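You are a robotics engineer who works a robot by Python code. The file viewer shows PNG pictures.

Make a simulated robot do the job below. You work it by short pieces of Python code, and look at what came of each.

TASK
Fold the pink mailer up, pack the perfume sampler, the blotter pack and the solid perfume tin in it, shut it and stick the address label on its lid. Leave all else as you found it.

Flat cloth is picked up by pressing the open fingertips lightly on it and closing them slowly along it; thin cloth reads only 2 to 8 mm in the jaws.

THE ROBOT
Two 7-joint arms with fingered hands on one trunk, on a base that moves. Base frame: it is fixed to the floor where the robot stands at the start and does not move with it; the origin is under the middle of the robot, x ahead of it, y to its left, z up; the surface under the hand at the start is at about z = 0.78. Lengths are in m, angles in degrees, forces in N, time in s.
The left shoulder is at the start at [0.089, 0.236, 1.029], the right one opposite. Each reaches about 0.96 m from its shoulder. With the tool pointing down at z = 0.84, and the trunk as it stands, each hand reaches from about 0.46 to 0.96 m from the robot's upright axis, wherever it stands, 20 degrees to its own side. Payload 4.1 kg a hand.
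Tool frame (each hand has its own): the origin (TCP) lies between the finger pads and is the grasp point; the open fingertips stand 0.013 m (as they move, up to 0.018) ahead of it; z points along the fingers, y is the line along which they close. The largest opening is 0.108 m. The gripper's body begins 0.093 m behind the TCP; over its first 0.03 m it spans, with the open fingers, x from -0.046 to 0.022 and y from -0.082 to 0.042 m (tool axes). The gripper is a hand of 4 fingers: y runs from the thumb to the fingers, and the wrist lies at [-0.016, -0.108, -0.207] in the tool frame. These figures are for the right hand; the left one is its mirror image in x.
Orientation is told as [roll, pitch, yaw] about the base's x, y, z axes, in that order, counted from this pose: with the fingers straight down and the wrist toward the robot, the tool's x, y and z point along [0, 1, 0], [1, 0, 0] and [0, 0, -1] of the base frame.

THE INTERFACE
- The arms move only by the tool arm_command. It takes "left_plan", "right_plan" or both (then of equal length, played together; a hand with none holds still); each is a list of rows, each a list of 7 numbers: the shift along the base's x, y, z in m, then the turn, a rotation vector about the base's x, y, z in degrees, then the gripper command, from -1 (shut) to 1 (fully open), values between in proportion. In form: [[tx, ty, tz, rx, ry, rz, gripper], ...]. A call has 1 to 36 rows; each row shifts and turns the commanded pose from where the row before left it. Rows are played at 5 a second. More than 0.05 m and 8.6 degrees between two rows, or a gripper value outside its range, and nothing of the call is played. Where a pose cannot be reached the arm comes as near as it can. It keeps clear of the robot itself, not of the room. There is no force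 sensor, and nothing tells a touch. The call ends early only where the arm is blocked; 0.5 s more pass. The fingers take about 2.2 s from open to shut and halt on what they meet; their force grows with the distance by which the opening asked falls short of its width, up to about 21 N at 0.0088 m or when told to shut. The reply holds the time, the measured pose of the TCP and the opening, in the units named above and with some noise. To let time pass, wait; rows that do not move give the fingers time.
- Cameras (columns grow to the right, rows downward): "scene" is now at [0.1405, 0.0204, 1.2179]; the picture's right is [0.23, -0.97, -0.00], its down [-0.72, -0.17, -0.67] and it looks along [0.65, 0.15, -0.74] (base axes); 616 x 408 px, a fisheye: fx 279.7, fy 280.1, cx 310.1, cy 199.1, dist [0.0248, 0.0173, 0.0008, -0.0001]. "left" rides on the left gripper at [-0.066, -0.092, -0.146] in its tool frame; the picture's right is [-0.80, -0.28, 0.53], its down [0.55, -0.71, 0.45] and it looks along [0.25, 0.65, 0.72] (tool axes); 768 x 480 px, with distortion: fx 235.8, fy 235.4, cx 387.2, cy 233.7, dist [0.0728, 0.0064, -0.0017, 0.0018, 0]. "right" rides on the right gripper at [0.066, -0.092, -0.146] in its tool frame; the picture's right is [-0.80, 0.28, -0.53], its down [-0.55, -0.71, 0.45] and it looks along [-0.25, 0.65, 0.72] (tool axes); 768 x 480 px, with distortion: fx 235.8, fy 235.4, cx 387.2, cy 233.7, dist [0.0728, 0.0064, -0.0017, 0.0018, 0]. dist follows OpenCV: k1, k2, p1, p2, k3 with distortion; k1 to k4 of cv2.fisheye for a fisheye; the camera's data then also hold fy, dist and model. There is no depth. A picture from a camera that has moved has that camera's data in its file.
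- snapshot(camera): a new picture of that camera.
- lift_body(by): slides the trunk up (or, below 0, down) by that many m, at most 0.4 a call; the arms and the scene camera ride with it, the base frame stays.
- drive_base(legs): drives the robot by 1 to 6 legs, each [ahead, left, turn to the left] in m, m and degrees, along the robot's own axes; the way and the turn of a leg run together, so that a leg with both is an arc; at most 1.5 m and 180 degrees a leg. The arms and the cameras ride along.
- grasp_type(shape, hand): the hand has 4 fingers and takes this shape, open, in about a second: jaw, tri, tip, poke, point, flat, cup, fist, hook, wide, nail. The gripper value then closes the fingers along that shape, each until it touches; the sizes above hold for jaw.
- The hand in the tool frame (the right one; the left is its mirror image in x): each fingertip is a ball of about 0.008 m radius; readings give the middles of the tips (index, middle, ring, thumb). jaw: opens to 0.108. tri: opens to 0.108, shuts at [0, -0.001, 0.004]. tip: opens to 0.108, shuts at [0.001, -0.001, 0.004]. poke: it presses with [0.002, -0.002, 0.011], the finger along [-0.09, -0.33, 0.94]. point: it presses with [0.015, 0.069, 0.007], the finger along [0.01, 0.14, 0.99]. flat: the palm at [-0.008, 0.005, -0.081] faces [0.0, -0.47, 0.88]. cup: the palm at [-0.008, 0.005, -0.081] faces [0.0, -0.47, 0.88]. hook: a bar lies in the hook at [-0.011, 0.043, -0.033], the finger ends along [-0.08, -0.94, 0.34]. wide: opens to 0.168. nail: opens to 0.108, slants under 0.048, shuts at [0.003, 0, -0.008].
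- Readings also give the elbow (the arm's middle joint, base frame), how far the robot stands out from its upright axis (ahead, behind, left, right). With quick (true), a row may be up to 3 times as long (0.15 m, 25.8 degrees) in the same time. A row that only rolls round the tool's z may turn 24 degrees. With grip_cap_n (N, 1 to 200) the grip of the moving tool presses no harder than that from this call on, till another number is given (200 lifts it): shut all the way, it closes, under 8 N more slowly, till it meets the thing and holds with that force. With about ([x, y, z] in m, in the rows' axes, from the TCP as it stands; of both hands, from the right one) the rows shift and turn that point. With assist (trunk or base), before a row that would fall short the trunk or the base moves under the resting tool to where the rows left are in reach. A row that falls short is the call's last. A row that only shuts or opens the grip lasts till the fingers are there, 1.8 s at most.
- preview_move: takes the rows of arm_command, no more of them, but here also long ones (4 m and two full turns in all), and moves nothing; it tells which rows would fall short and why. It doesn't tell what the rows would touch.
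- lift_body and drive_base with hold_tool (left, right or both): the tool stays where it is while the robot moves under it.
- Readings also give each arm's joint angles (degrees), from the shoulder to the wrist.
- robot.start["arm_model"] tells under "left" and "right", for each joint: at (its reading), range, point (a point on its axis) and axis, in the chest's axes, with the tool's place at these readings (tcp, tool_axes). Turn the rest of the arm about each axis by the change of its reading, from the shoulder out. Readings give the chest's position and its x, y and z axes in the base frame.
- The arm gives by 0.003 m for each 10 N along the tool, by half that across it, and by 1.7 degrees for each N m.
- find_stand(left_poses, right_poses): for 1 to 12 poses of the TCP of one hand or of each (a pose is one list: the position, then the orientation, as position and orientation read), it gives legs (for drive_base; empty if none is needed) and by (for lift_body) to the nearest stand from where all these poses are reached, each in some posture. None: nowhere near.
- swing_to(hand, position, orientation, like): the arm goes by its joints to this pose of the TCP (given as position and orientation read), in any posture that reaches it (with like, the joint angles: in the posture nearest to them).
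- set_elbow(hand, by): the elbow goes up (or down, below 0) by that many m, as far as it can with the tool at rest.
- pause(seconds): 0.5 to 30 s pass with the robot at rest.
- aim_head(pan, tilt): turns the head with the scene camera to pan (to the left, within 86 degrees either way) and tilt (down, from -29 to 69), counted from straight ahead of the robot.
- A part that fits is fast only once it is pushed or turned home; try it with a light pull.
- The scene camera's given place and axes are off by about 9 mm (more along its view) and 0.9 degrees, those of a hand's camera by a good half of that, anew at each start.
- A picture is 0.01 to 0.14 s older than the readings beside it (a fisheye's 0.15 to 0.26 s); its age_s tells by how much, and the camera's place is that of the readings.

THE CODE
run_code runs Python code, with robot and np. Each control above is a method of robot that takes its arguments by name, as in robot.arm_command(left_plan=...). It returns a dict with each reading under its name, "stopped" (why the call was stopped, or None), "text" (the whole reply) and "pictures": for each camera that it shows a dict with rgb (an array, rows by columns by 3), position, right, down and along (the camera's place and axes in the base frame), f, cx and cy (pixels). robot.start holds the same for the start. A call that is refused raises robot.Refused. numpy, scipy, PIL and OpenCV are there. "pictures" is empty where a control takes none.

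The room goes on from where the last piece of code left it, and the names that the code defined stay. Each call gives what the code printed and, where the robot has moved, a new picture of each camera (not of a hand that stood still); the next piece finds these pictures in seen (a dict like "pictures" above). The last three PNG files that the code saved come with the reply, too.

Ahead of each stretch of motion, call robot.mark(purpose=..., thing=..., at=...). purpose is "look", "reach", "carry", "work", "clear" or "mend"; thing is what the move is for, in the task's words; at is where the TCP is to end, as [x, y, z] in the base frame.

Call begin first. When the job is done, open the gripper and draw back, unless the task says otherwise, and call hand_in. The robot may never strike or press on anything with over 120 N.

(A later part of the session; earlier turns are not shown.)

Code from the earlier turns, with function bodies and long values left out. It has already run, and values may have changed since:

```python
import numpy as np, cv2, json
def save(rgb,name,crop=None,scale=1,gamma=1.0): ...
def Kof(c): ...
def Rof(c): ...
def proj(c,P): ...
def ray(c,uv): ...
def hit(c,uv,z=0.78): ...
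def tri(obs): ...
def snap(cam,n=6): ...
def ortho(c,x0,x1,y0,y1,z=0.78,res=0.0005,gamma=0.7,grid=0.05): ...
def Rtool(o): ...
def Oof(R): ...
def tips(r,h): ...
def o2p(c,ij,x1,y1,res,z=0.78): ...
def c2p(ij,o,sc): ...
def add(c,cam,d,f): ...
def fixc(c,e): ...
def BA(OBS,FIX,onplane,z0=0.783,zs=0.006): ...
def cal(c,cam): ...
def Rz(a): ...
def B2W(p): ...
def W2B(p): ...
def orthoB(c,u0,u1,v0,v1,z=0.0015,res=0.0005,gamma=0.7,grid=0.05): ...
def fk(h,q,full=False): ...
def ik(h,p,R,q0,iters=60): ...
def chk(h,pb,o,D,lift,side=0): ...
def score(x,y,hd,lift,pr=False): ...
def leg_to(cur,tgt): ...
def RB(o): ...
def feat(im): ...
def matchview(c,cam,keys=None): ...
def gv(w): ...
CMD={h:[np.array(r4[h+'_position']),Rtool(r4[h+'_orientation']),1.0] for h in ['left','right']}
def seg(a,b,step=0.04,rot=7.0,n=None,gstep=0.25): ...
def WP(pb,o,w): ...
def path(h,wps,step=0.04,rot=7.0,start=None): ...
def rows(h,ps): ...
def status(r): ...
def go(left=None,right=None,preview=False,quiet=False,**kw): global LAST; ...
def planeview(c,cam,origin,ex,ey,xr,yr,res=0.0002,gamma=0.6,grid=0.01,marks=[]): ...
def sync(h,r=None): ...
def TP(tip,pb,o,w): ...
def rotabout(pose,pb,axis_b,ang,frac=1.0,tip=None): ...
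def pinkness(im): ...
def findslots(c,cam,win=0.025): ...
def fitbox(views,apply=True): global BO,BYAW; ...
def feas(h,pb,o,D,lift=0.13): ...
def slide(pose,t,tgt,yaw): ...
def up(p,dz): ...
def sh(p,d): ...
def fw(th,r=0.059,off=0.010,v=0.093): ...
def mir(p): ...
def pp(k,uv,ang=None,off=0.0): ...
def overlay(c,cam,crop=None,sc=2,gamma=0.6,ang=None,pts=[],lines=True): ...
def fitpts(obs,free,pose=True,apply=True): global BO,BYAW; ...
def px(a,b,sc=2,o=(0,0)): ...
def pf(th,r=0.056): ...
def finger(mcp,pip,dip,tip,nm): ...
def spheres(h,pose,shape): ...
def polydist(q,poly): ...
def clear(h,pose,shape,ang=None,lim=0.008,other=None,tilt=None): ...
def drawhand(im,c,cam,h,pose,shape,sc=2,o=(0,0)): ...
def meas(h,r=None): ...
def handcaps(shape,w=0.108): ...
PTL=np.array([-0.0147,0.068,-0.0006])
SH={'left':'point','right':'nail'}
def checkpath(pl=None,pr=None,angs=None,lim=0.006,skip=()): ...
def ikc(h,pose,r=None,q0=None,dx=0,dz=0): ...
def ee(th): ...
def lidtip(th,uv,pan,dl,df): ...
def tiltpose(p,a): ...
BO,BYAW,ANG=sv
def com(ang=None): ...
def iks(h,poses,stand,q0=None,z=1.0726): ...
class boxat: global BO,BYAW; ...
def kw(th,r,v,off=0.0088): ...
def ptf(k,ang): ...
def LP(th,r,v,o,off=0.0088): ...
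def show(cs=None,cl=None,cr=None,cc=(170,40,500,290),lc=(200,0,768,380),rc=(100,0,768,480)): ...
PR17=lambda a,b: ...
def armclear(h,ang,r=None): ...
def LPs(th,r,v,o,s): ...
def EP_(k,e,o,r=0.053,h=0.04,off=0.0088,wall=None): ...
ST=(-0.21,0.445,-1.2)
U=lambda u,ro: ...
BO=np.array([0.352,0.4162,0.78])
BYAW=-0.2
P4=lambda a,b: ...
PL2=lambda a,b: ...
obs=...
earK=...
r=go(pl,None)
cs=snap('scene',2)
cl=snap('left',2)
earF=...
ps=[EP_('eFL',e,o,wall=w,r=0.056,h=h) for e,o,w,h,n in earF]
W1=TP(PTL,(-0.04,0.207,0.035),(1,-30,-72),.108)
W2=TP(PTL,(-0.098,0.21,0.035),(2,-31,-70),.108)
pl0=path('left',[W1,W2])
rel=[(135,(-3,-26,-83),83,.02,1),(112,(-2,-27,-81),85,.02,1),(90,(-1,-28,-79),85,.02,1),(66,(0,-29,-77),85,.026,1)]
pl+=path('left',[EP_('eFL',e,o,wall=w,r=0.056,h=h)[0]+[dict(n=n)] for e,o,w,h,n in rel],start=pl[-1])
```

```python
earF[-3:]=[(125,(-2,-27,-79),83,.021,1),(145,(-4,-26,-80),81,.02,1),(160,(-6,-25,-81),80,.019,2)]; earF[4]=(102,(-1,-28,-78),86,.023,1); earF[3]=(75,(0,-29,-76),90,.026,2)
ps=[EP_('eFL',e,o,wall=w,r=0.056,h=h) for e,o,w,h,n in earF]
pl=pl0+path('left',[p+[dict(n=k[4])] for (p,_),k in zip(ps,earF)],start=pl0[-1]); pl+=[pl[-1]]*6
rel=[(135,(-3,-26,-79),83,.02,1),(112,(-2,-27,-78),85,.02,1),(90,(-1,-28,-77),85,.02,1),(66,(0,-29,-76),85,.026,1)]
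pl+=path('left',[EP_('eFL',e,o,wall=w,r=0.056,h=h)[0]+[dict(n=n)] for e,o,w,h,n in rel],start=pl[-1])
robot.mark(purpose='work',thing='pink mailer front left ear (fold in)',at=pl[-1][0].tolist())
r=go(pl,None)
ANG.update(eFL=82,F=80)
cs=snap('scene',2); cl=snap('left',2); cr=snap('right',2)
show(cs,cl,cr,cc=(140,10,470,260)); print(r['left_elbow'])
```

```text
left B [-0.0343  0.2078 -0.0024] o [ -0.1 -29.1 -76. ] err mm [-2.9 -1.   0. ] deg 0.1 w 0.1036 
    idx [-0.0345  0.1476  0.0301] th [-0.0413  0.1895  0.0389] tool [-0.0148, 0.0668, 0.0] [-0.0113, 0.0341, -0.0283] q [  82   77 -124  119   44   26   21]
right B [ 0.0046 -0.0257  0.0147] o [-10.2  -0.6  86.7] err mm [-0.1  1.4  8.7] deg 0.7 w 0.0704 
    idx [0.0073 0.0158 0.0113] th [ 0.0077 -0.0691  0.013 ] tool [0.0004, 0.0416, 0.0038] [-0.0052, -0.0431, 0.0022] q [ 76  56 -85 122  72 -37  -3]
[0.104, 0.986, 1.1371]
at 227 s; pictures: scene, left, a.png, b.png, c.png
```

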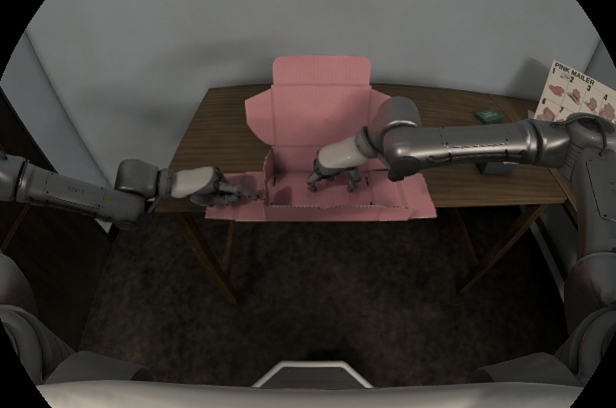

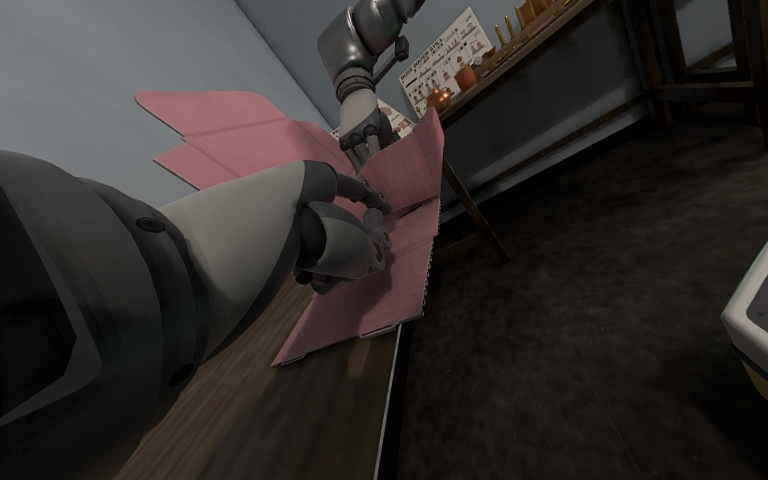

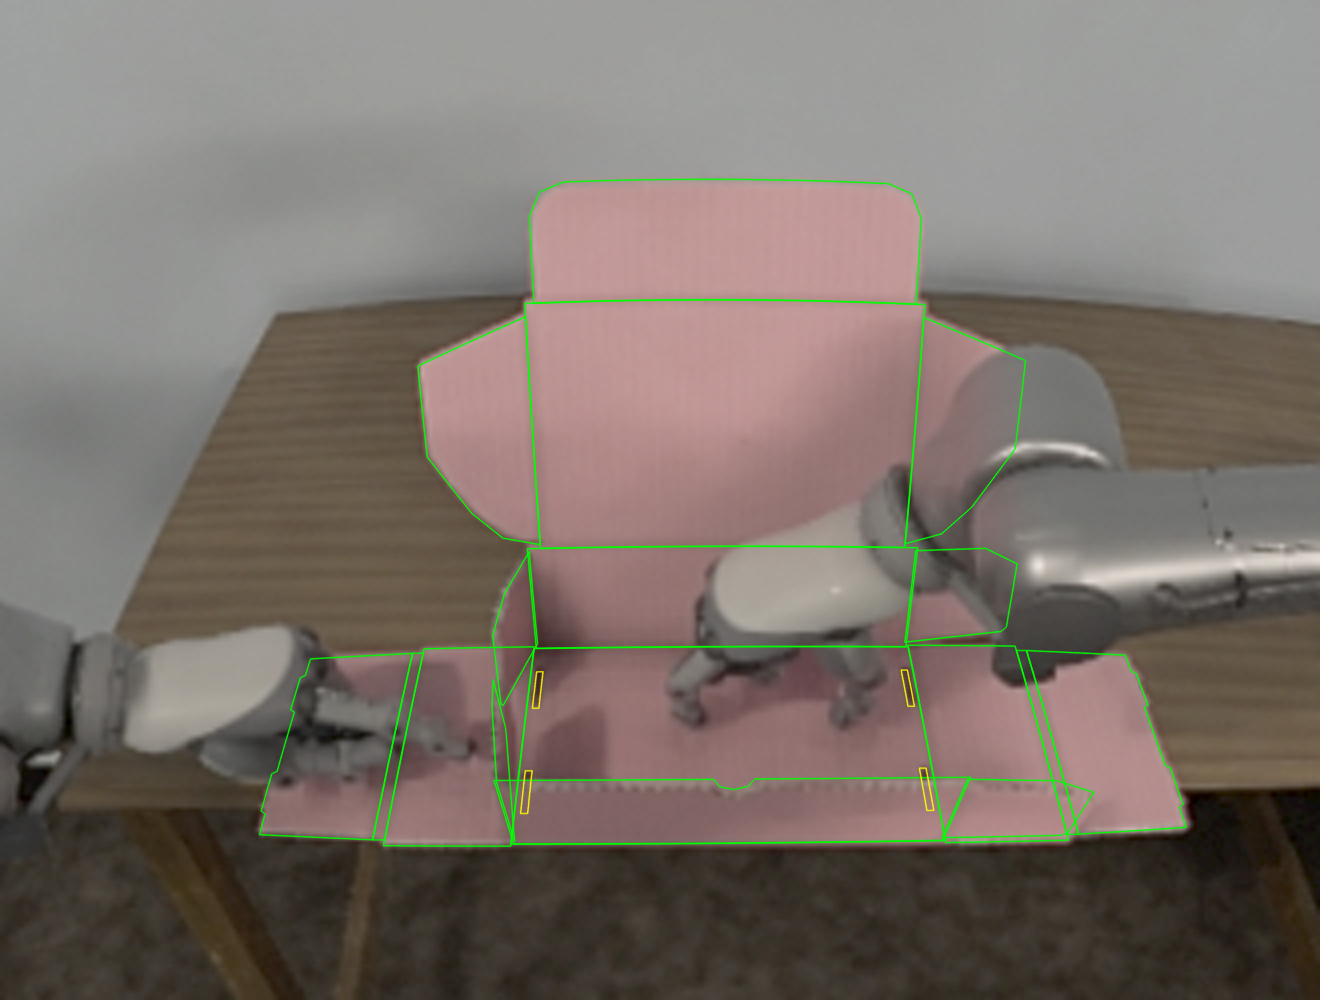

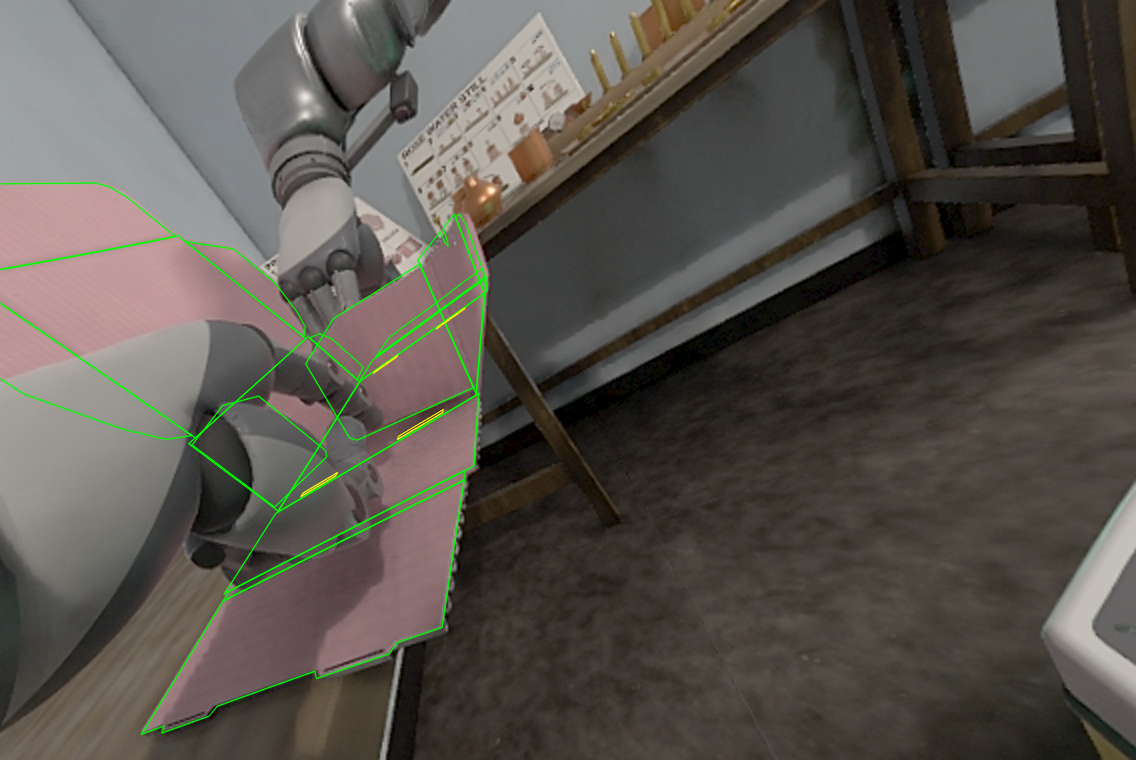

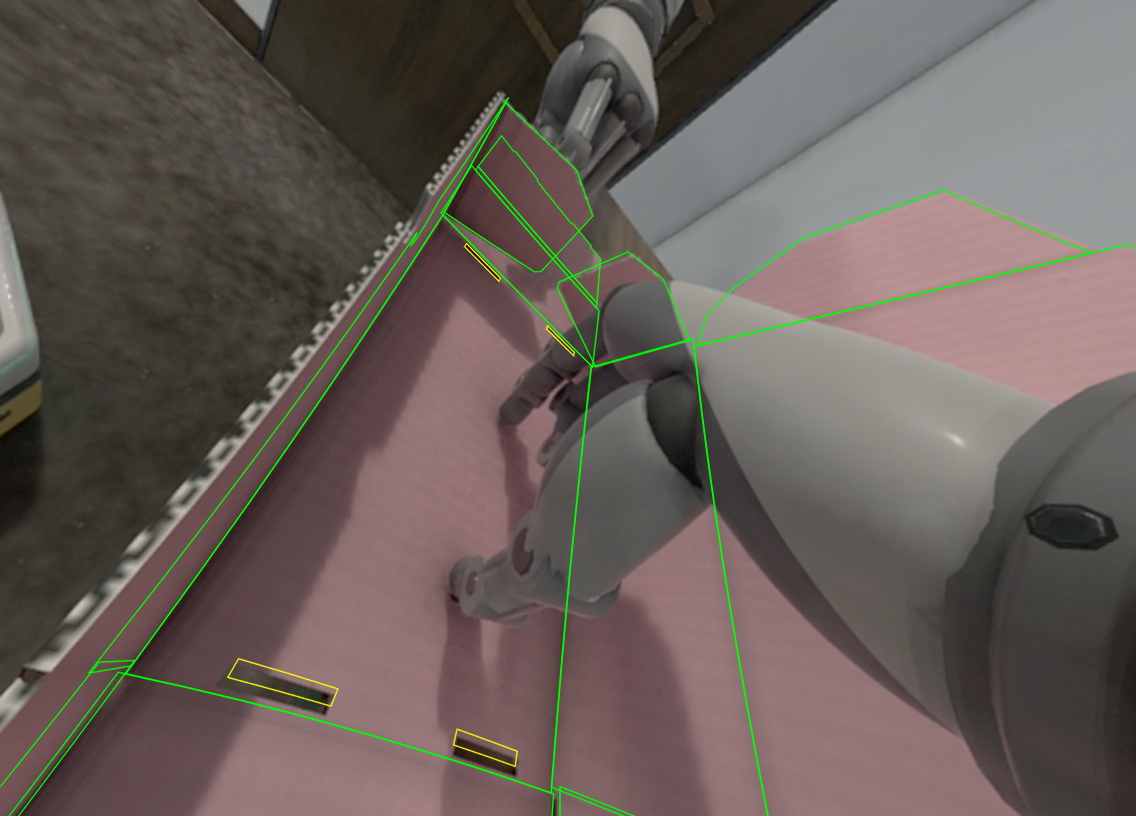

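```python
ANG.update(F=77.0)
def jt(w,sv=1):
    y=w/2+0.0075
    return np.array([0.010*sv,y,0.004]),np.array([(-0.001+0.075*w)*sv,-y,0.0025])
def sideang(S,psi,phi):
    an=dict(ANG); s1=min(90,phi/2); an.update({'o'+S:psi,'s'+S:s1,'i'+S:phi-s1}); return an
def JP(S,psi,phi,u,o,w,ri=0.052,off=0.0088,dz=0):
    sv=1 if S=='L' else -1; an=sideang(S,psi,phi)
    p=pp('i'+S,(u,sv*(0.1985+ri)),an,-off)[0]+[0,0,dz]
    return TP(jt(w,sv)[0],p,(o[0]*sv,o[1],o[2]*sv),w),an
def JT(S,phi,zt,ri=0.052,u=0.0,psi=90,toff=0.0108):
    sv=1 if S=='L' else -1; an=sideang(S,psi,phi)
    p=pp('i'+S,(u,sv*(0.1985+ri)),an,-0.0088)[0]; t=pp('o'+S,(u,sv*(0.1195+zt)),an,-toff)[0]
    dv=(t[1]-p[1])*sv; dz=p[2]-t[2]; d=np.hypot(dv,dz); w=d-0.015; pitch=-np.degrees(np.arctan2(dz+0.0015,dv))
    return TP(jt(w,sv)[0],p,(0,pitch,-90*sv),w),an,w,pitch
lift=[(0,0,-0.061,(0,-68,-72),.075,.085,.016),(0,0,-0.061,(0,-68,-72),.075,.05,.016),(15,0,-0.061,(0,-67,-72),.075,.05,.0088),(35,0,-0.061,(0,-64,-73),.072,.05,.0088),(55,0,-0.055,(0,-58,-76),.07,.05,.0088),(72,0,-0.03,(0,-55,-83),.07,.052,.0088),(88,0,-0.005,(0,-54,-89),.07,.055,.0088),(93,22,0,(0,-54,-90),.07,.056,.0088)]
PJ=[JP('L',*k) for k in lift]
for k,(p,an),s in zip(lift,PJ,iks('left',[p for p,_ in PJ],ST,q0=[5,53,-6,126,103,-56,-44])): print(k[:2],s[:3],clear('left',p,'jaw',an,0.008,other=('right',CMD['right'],'nail')))
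roll=[(48,.05,.056),(70,.05,.052),(95,.05,.049),(120,.046,.047),(145,.038,.047),(165,.03,.048),(180,.026,.049)]
for k in roll:
    p,an,w,pi=JT('L',*k); an.update(eKL=90,eFL=90,K=83,F=83); print(k,round(w,4),round(pi),W2B(p[0]),iks('left',[p],ST,q0=[21,27,-1,110,114,-73,-52])[0][:3],clear('left',p,'jaw',an,0.006,other=('right',CMD['right'],'nail')))
    print('      holder',{a:b for a,b in clear('right',CMD['right'],'nail',an,0.02).items() if a[:2]=='iL'})
```

```text
(0, 0) (array([ -1,  24,  21,  93, 128, -87, -79]), np.float64(0.0), 28) {'TABLE:r3': 4, 'TABLE:r2': 7}
(0, 0) (array([ -1,  20,  20,  98, 124, -85, -78]), np.float64(0.0), 30) {'iL:m2': -2, 'iL:r2': 0, 'iL:r3': 1, 'iL:m3': 2, 'TABLE:r3': 5, 'iL:i2': 6, 'iL:i3': 7, 'iL:m1': 7, 'TABLE:r2': 7}
(15, 0) (array([ -1,  21,  21, 105, 123, -82, -71]), np.float64(0.0), 33) {'iL:m2': -4, 'iL:m3': -2, 'iL:r2': -2, 'iL:r3': -1, 'iL:i3': 1, 'iL:i2': 3}
(35, 0) (array([  0,  23,  20, 113, 121, -78, -62]), np.float64(0.0), 30) {'iL:i3': 0, 'iL:m3': 0, 'iL:m2': 0, 'iL:r3': 4, 'iL:i2': 4, 'iL:r2': 5}
(55, 0) (array([  3,  28,  16, 120, 116, -73, -53]), np.float64(0.0), 24) {'iL:i3': -3, 'iL:m3': 0, 'iL:i2': 1, 'iL:m2': 4, 'iL:r3': 5}
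(72, 0) (array([ 13,  31,  10, 115, 117, -75, -50]), np.float64(0.0), 28) {'iL:i3': -2, 'iL:m3': 0, 'iL:r3': 5, 'iL:i2': 5, 'iL:m2': 7}
(88, 0) (array([ 21,  30,   5, 109, 117, -77, -50]), np.float64(0.0), 35) {'iL:i3': 0, 'iL:m3': 0, 'iL:r3': 4}
(93, 22) (array([ 23,  28,   1, 109, 114, -75, -50]), np.float64(0.0), 35) {'iL:i3': 0, 'iL:m3': 0, 'iL:r3': 4}
(48, 0.05, 0.056) 0.0726 -56 [-0.01    0.1086  0.0892] (array([ 22,  26,   0, 108, 114, -74, -52]), np.float64(0.0), 36) {'iL:i3': 0, 'iL:m3': 0, 'oL:t2': 1, 'eFL:t2': 4, 'iL:r3': 4}
      holder {}
(70, 0.05, 0.052) 0.0661 -42 [-0.01    0.1023  0.0804] (array([ 27,  34,  -9, 112, 107, -71, -45]), np.float64(0.0), 31) {'iL:i3': 0, 'iL:m3': 0, 'oL:t2': 1, 'eFL:t2': 4, 'iL:r3': 4}
      holder {}
(95, 0.05, 0.049) 0.0576 -27 [-0.01    0.099   0.0696] (array([ 34,  41, -20, 116,  98, -70, -35]), np.float64(0.0), 27) {'iL:i3': 0, 'iL:m3': 0, 'oL:t2': 1, 'eFL:t2': 3, 'iL:r3': 4}
      holder {}
(120, 0.046, 0.047) 0.0484 -14 [-0.01    0.1001  0.057 ] (array([ 42,  45, -31, 118,  92, -71, -27]), np.float64(0.0), 26) {'iL:i3': 0, 'iL:m3': 0, 'oL:t2': 1, 'eFL:t2': 3, 'iL:r3': 3}
      holder {}
(145, 0.038, 0.047) 0.0367 -5 [-0.01    0.1048  0.0436] (array([ 47,  47, -38, 118,  88, -73, -22]), np.float64(0.0), 25) {'iL:i3': 0, 'iL:m3': 0, 'oL:t2': 1, 'iL:r3': 2, 'eFL:t2': 3}
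      holder {}
(165, 0.03, 0.048) 0.0237 0 [-0.01    0.111   0.0337] (array([ 49,  48, -42, 118,  87, -74, -21]), np.float64(0.0), 26) {'iL:i3': 0, 'iL:m3': 0, 'oL:t2': 1, 'iL:r3': 1, 'eFL:t2': 3}
      holder {}
(180, 0.026, 0.049) 0.0118 3 [-0.01    0.1168  0.0287] (array([ 51,  48, -45, 118,  86, -75, -20]), np.float64(0.0), 26) {'iL:i3': 0, 'iL:m3': 0, 'iL:r3': 0, 'oL:t2': 1, 'eFL:t2': 3, 'eFL:i3': 5, 'eKL:r3': 5, 'iL:r2': 5, 'iL:m2': 6, 'iL:i2': 6}
      holder {}
at 227 s; pictures: none, as the robot has not moved
```

```python
lift=[(0,0,-0.063,(0,-68,-72),.075,.095,.02),(0,0,-0.062,(0,-68,-72),.075,.05,.02),(15,0,-0.053,(0,-67,-72),.075,.05,.0088),(35,0,-0.048,(0,-64,-74),.072,.05,.0088),(55,0,-0.04,(0,-58,-79),.07,.05,.0088),(72,0,-0.02,(0,-55,-85),.07,.052,.0088),(88,0,-0.003,(0,-54,-89),.07,.055,.0088),(93,22,0,(0,-54,-90),.07,.056,.0088)]
PJ=[JP('L',*k) for k in lift]
for k,(p,an) in zip(lift,PJ): print(k[:2],clear('left',p,'jaw',an,0.008))
J0=[PJ[0][0][0],PJ[0][0][1],1.0]
X1=TP(PTL,(-0.06,0.27,0.04),(0,-33,-74),.108); X2=TP(PTL,(-0.085,0.305,0.025),(0,-46,-72),.108)
pl=path('left',[X1,X2,J0]); checkpath(pl,None,lim=0.008,skip=('base:i3','base:t2','TABLE:i3','TABLE:t2','base:i2','TABLE:i2'))
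print(clear('left',J0,'jaw',None,0.015))
go(pl+path('left',[p for p,_ in PJ[1:]],start=J0),None,preview=True);
```

```text
(0, 0) {'TABLE:r3': 6}
(0, 0) {'iL:m2': 2, 'iL:r2': 4, 'iL:r3': 5, 'iL:m3': 6, 'TABLE:r3': 6, 'iL:m1': 8}
(15, 0) {'iL:m2': -4, 'iL:i2': -4, 'iL:i3': -3, 'iL:m3': -2, 'iL:r2': -2, 'iL:r3': -1, 'iL:i1': 8}
(35, 0) {'iL:i3': -3, 'iL:i2': -3, 'iL:m3': 0, 'iL:m2': 0, 'iL:r3': 4, 'iL:r2': 5}
(55, 0) {'iL:i3': -3, 'iL:m3': 0, 'iL:i2': 1, 'iL:m2': 4, 'iL:r3': 5}
(72, 0) {'iL:i3': -1, 'iL:m3': 0, 'iL:r3': 4, 'iL:i2': 5, 'iL:m2': 7}
(88, 0) {'iL:i3': 0, 'iL:m3': 0, 'iL:r3': 4}
(93, 22) {'iL:i3': 0, 'iL:m3': 0, 'iL:r3': 4}
{'TABLE:r3': 4, 'TABLE:r2': 7, 'iL:i3': 8, 'iL:m3': 11, 'TABLE:r1': 13}
24 rows; every row is in reach
left fingertips at the last pose, as now bent (base frame): [[0.324, 0.501, 0.937], [0.352, 0.595, 0.912], [0.368, 0.601, 0.915], [0.329, 0.544, 0.927]]
at 227 s; pictures: scene
```

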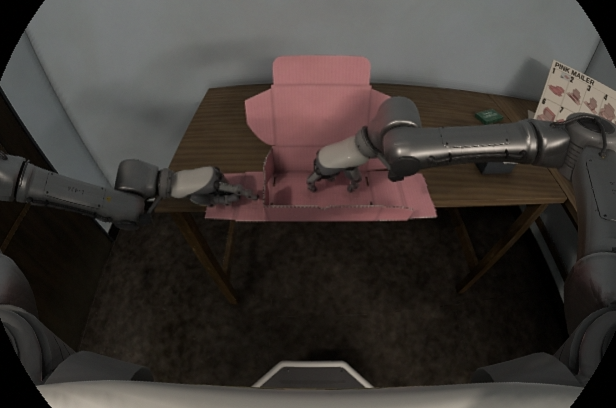

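```python
J0=sh(J0,(-0.006,0.002,-0.004))
pl=path('left',[X1,X2,J0])
robot.mark(purpose='reach',thing='pink mailer left side wall',at=J0[0].tolist())
r=go(pl,None)
r=robot.grasp_type(shape='jaw',hand='left'); LAST=r; SH['left']='jaw'; status(r); print(r['left_fingertips'],r['left_elbow'])
cs=snap('scene',2); cl=snap('left',2)
show(cs,cl,None,cc=(100,40,430,290),lc=(150,0,768,480))
```

```text
left B [-0.0871  0.3111 -0.0627] o [  0.5 -67.8 -72.5] err mm [-2.3 -0.9  0.5] deg 0.3 w 0.1036 
    idx [-0.0936  0.2825 -0.0009] th [-0.1021  0.3202 -0.0205] tool [-0.0148, 0.0668, 0.0] [-0.0113, 0.0341, -0.0283] q [  49   72 -116   93   44   83    7]
right B [ 0.0046 -0.0256  0.0147] o [-10.1  -0.4  86.7] err mm [-0.1  1.5  8.7] deg 0.5 w 0.0703 
    idx [0.008  0.0166 0.0117] th [ 0.0067 -0.068   0.0127] tool [-0.0004, 0.0423, 0.0034] [-0.0041, -0.0422, 0.0025] q [ 76  56 -85 122  72 -38  -3]
left B [-0.0859  0.3092 -0.0622] o [  0.4 -68.  -72.2] err mm [-1.1 -2.7  1. ] deg 0.3 w 0.1001 
    idx [-0.0863  0.2814 -0.0101] th [-0.0842  0.3289 -0.1159] tool [-0.0089, 0.0582, 0.0049] [0.0076, -0.0566, 0.0033] q [  49   72 -116   94   44   83    7]
right B [ 0.0046 -0.0255  0.0148] o [-10.2  -0.7  87. ] err mm [-0.1  1.6  8.8] deg 0.7 w 0.0703 
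    idx [0.0076 0.0166 0.0111] th [ 0.0075 -0.0698  0.0138] tool [-0.0001, 0.0422, 0.0043] [-0.005, -0.0441, 0.0014] q [ 76  56 -85 122  73 -37  -3]
[[-0.0089, 0.0582, 0.0049], [0.0102, 0.0517, 0.0049], [0.0278, 0.0542, 0.0017], [0.0076, -0.0566, 0.0033]] [0.0625, 1.0076, 0.9978]
at 231 s; pictures: scene, left, a.png, b.png
```

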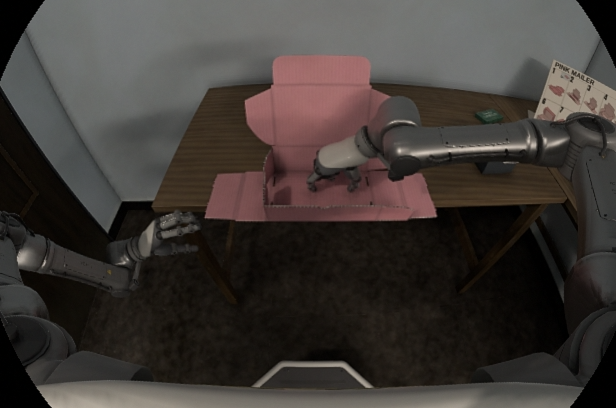

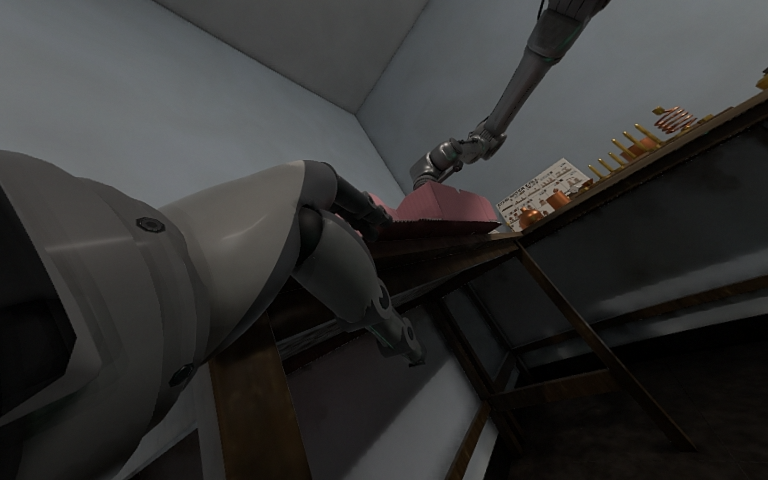

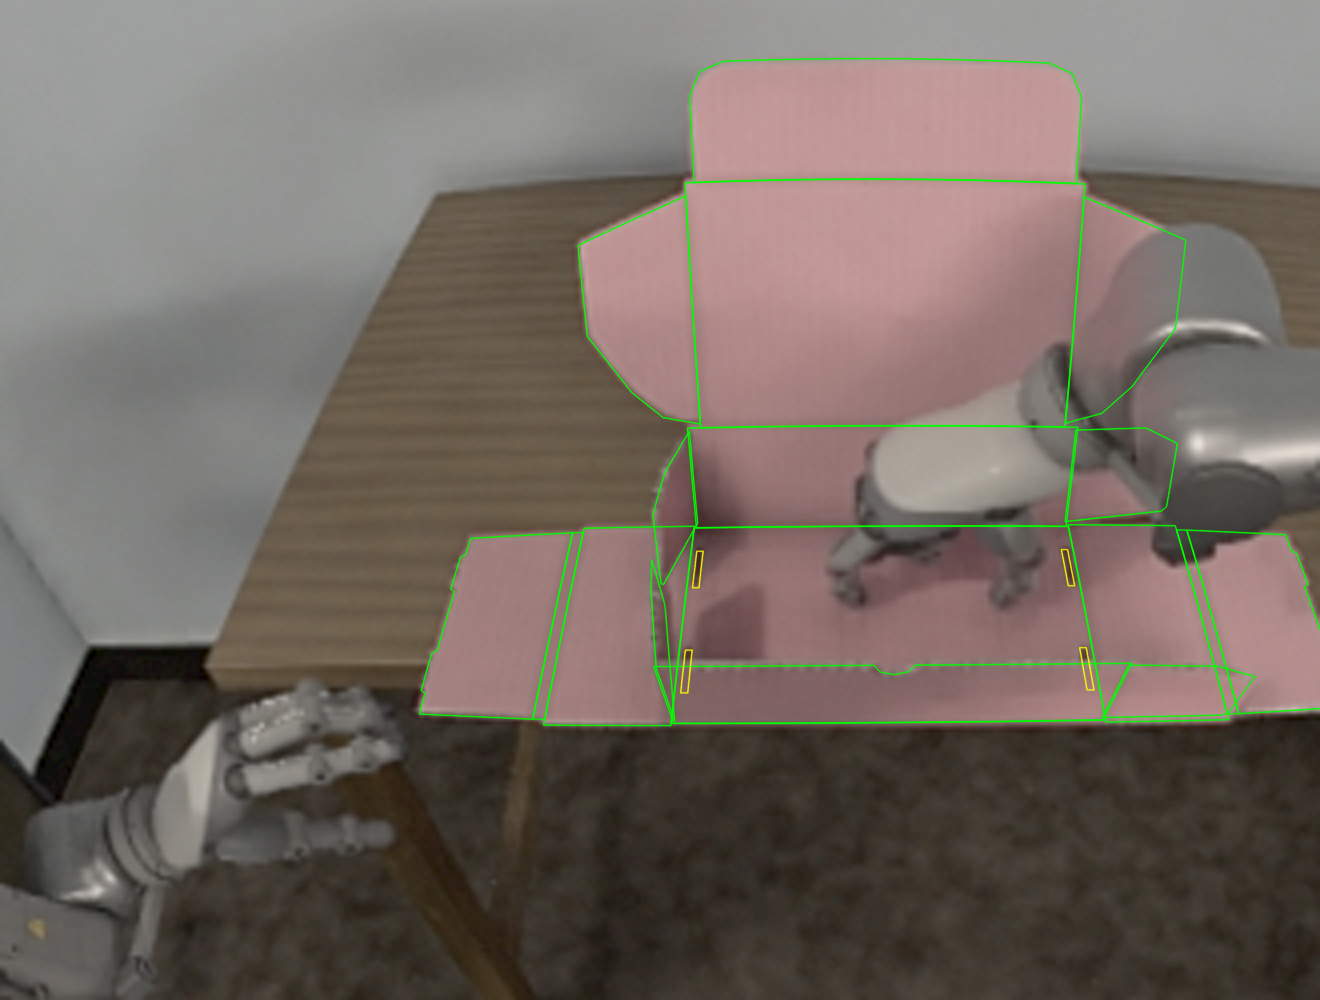

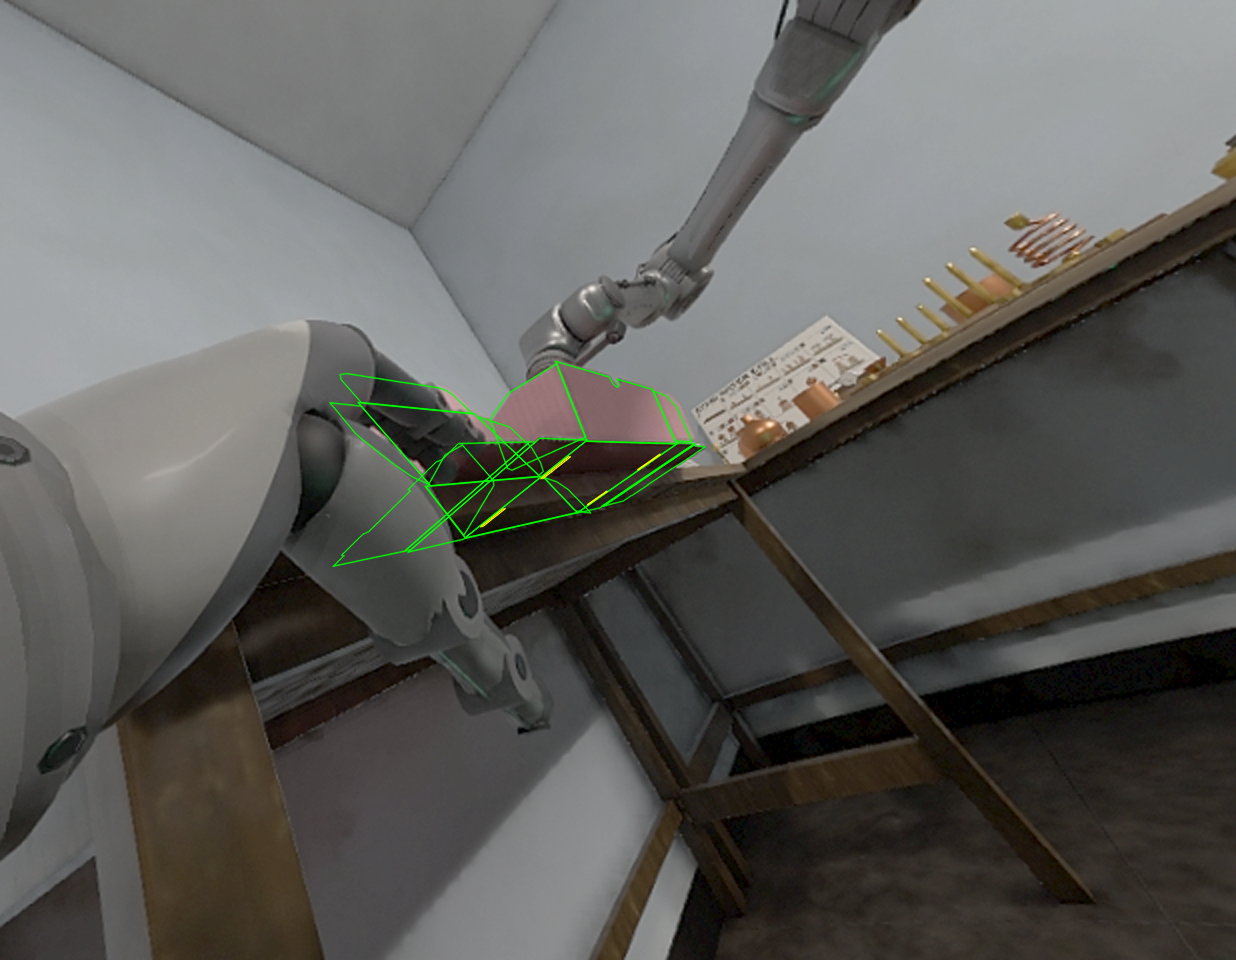

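```python
Ja=sh(PJ[0][0],(-0.003,0,-0.002))
pl=path('left',[Ja+[dict(n=2)],PJ[1][0]+[dict(n=2)],PJ[2][0]+[dict(n=3)],PJ[3][0]+[dict(n=2)],PJ[4][0]+[dict(n=2)],PJ[5][0]+[dict(n=2)],PJ[6][0]+[dict(n=3)]])
robot.mark(purpose='work',thing='pink mailer left side wall (raise)',at=pl[-1][0].tolist())
r=go(pl,None); print(r['left_fingertips'])
ANG.update(oL=88,eKL=88,eFL=88)
cs=snap('scene',2); cl=snap('left',2); cr=snap('right',2)
show(cs,cl,cr,cc=(140,10,470,260),lc=(150,0,768,480))
```

```text
left B [-0.0145  0.1598  0.1039] o [ -0.2 -54.2 -88.7] err mm [-1.  -1.2  1.3] deg 0.3 w 0.0706 
    idx [-0.0238  0.1313  0.1357] th [-0.0098  0.1821  0.0676] tool [-0.01, 0.0423, 0.0044] [0.0052, -0.0424, 0.0032] q [  79   72 -115  108   38   56   32]
right B [ 0.0047 -0.0256  0.0154] o [-10.2  -0.4  86.9] err mm [-0.   1.5  9.4] deg 0.5 w 0.0712 
    idx [0.0082 0.0184 0.0122] th [ 0.0079 -0.0705  0.0129] tool [-0.0005, 0.0441, 0.0037] [-0.0051, -0.0447, 0.0031] q [ 77  56 -85 122  73 -38  -3]
[[-0.01, 0.0423, 0.0044], [0.01, 0.043, 0.0033], [0.0269, 0.0425, 0.0], [0.0052, -0.0424, 0.0032]]
at 235 s; pictures: scene, left, a.png, b.png, c.png
```

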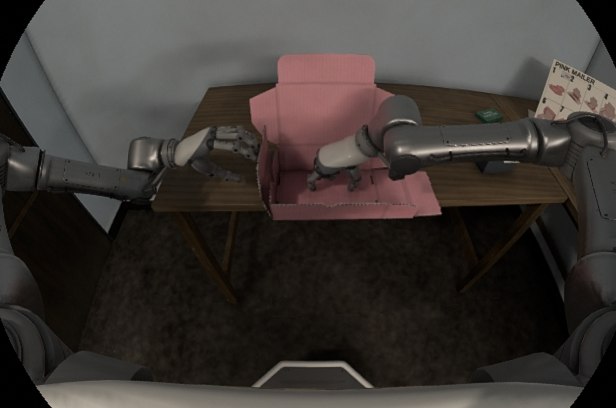

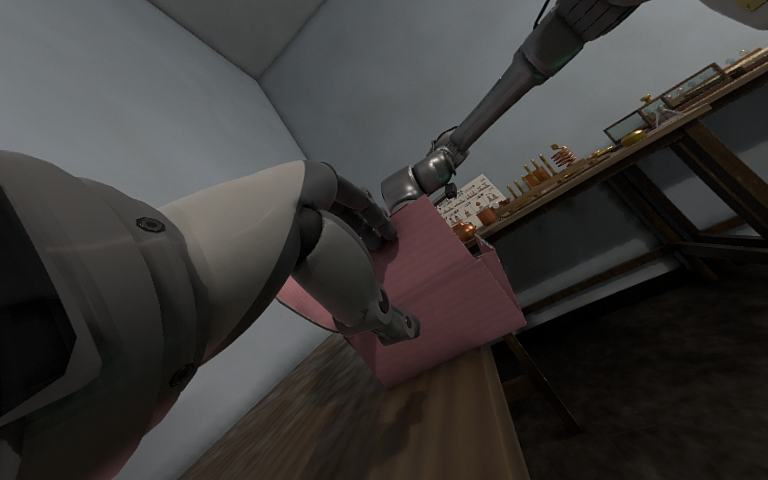

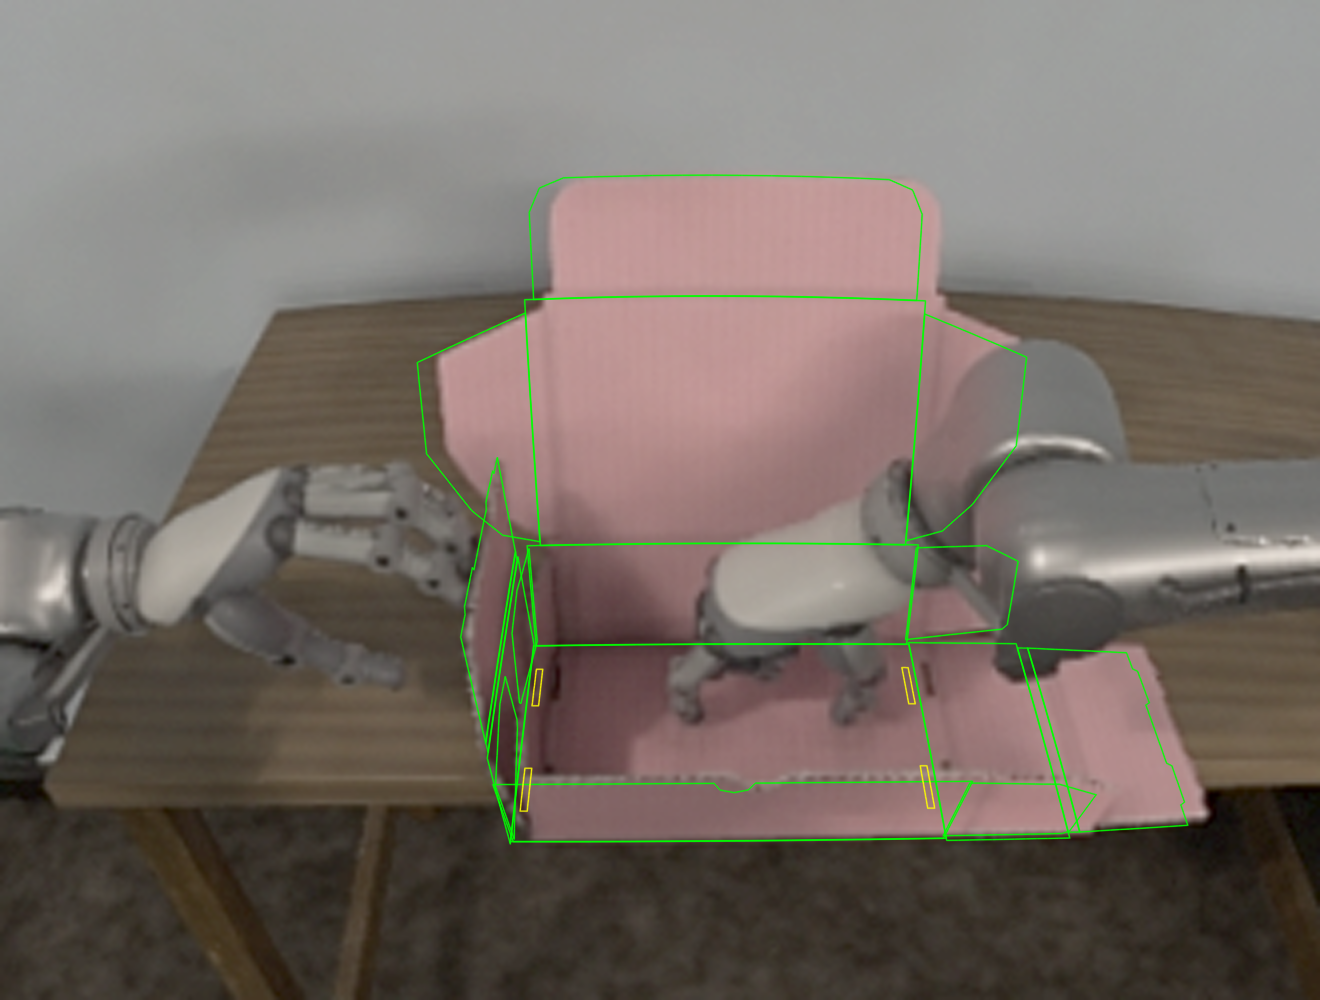

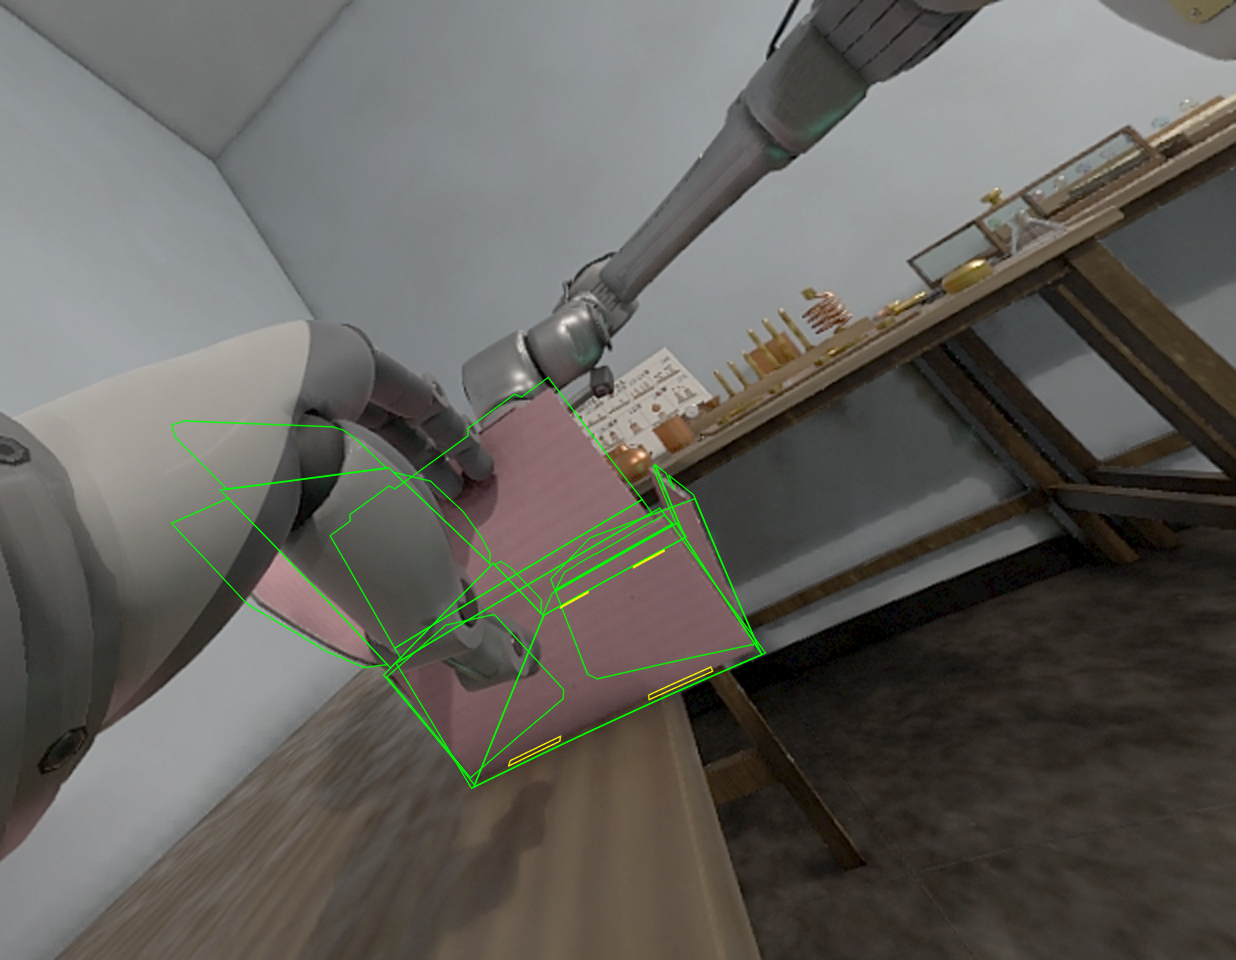

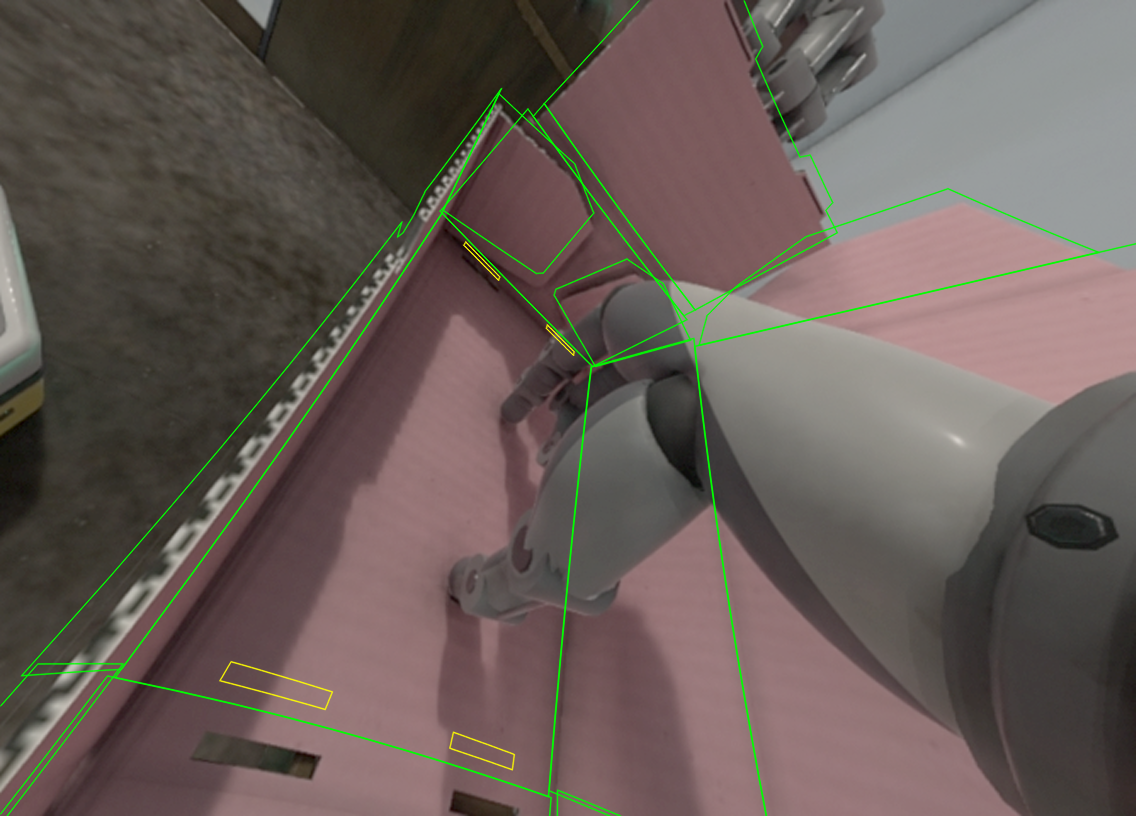

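```python
P4=lambda a,b:px(a,b,4,(140,10)); PL2=lambda a,b:px(a,b,2,(150,0))
obs=[(cs,'scene','iR',(-0.071,-0.2675),P4(1210,818)),(cs,'scene','iR',(0.071,-0.2675),P4(1142,647)),(cs,'scene','base',(0.04,0.114),P4(556,681)),(cs,'scene','base',(0.04,-0.114),P4(929,678)),(cs,'scene','fL',(0.267,0.1715),P4(437,357)),(cs,'scene','lid',(0.2965,0.11),P4(546,295)),(cs,'scene','lid',(0.2965,-0.11),P4(945,295)),(cs,'scene','F',(-0.137,0),P4(760,787)),
(cr,'right','base',(-0.04,-0.114),PR17(258,755)),(cr,'right','base',(-0.04,0.114),PR17(480,277)),(cr,'right','iL',(0.071,0.2675),PR17(829,243)),(cr,'right','fL',(0.267,0.1715),PR17(960,203)),(cr,'right','eFL',(-0.13,0.1895),PR17(594,228)),(cr,'right','F',(-0.137,0),PR17(399,259)),
(cl,'left','oL',(-0.078,0.1195),PL2(753,645)),(cl,'left','oL',(0.078,0.1195),PL2(474,776)),(cl,'left','iL',(-0.071,0.2675),PL2(553,389))]
fitpts(obs,['K','F','oL','iL','eFL'])
print(BO,BYAW); status(r)
show(cs,cl,cr,cc=(140,10,470,260),lc=(150,0,768,480))
for k in roll:
    p,an,w,pi=JT('L',*k); an.update(eKL=90,eFL=90,K=83,F=83)
    print(k,{a:b for a,b in clear('right',meas('right'),'nail',an,0.02).items() if a[:2]=='iL'},{a:b for a,b in clear('left',p,'jaw',an,0.0,other=('right',meas('right'),'nail')).items() if a[:2]=='HA'})
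```

```text
shift mm [  2.4 -12.8] turn 0.2 {'K': np.float64(77.8), 'F': np.float64(78.0), 'oL': np.float64(96.1), 'iL': np.float64(-25.8), 'eFL': np.float64(86.4)} res [-1.2  0.5 -0.   0.5  0.4  0.7 -0.4  0.9  0.7  0.4  0.3  0.4  0.2  1.  -0.1 -0.2  0.6 -1.3 -0.3 -1.3 -0.4  0.6 -0.2  0.1 -0.3 -0.  -1.5  2.2 -0.9 -1.6  0.4
 -1.8 -1.4 -0.3]
[0.3524 0.4022 0.78  ] -0.5790553161910357
left B [-0.0166  0.1726  0.1039] o [ -0.2 -54.2 -88.8] err mm [-1.  -1.2  1.3] deg 0.3 w 0.0706 
    idx [-0.026   0.1442  0.1357] th [-0.0118  0.1949  0.0676] tool [-0.01, 0.0423, 0.0044] [0.0052, -0.0424, 0.0032] q [  79   72 -115  108   38   56   32]
right B [ 0.0021 -0.0129  0.0154] o [-10.2  -0.4  86.8] err mm [-0.   1.5  9.4] deg 0.5 w 0.0712 
    idx [0.0057 0.0311 0.0122] th [ 0.0052 -0.0578  0.0129] tool [-0.0005, 0.0441, 0.0037] [-0.0051, -0.0447, 0.0031] q [ 77  56 -85 122  73 -38  -3]
(48, 0.05, 0.056) {} {}
(70, 0.05, 0.052) {'iL:i1': 13, 'iL:m1': 17, 'iL:palm': 18} {'HAND:i3-i1': 28}
(95, 0.05, 0.049) {'iL:i1': 5, 'iL:m1': 13, 'iL:i2': 15, 'iL:r1': 18} {'HAND:i3-i1': 19}
(120, 0.046, 0.047) {'iL:i2': 10, 'iL:i1': 11, 'iL:i3': 16} {'HAND:m3-i1': 19}
(145, 0.038, 0.047) {} {'HAND:m2-i1': 25}
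(165, 0.03, 0.048) {} {}
(180, 0.026, 0.049) {} {}
at 235 s; pictures: a.png, b.png, c.png
```

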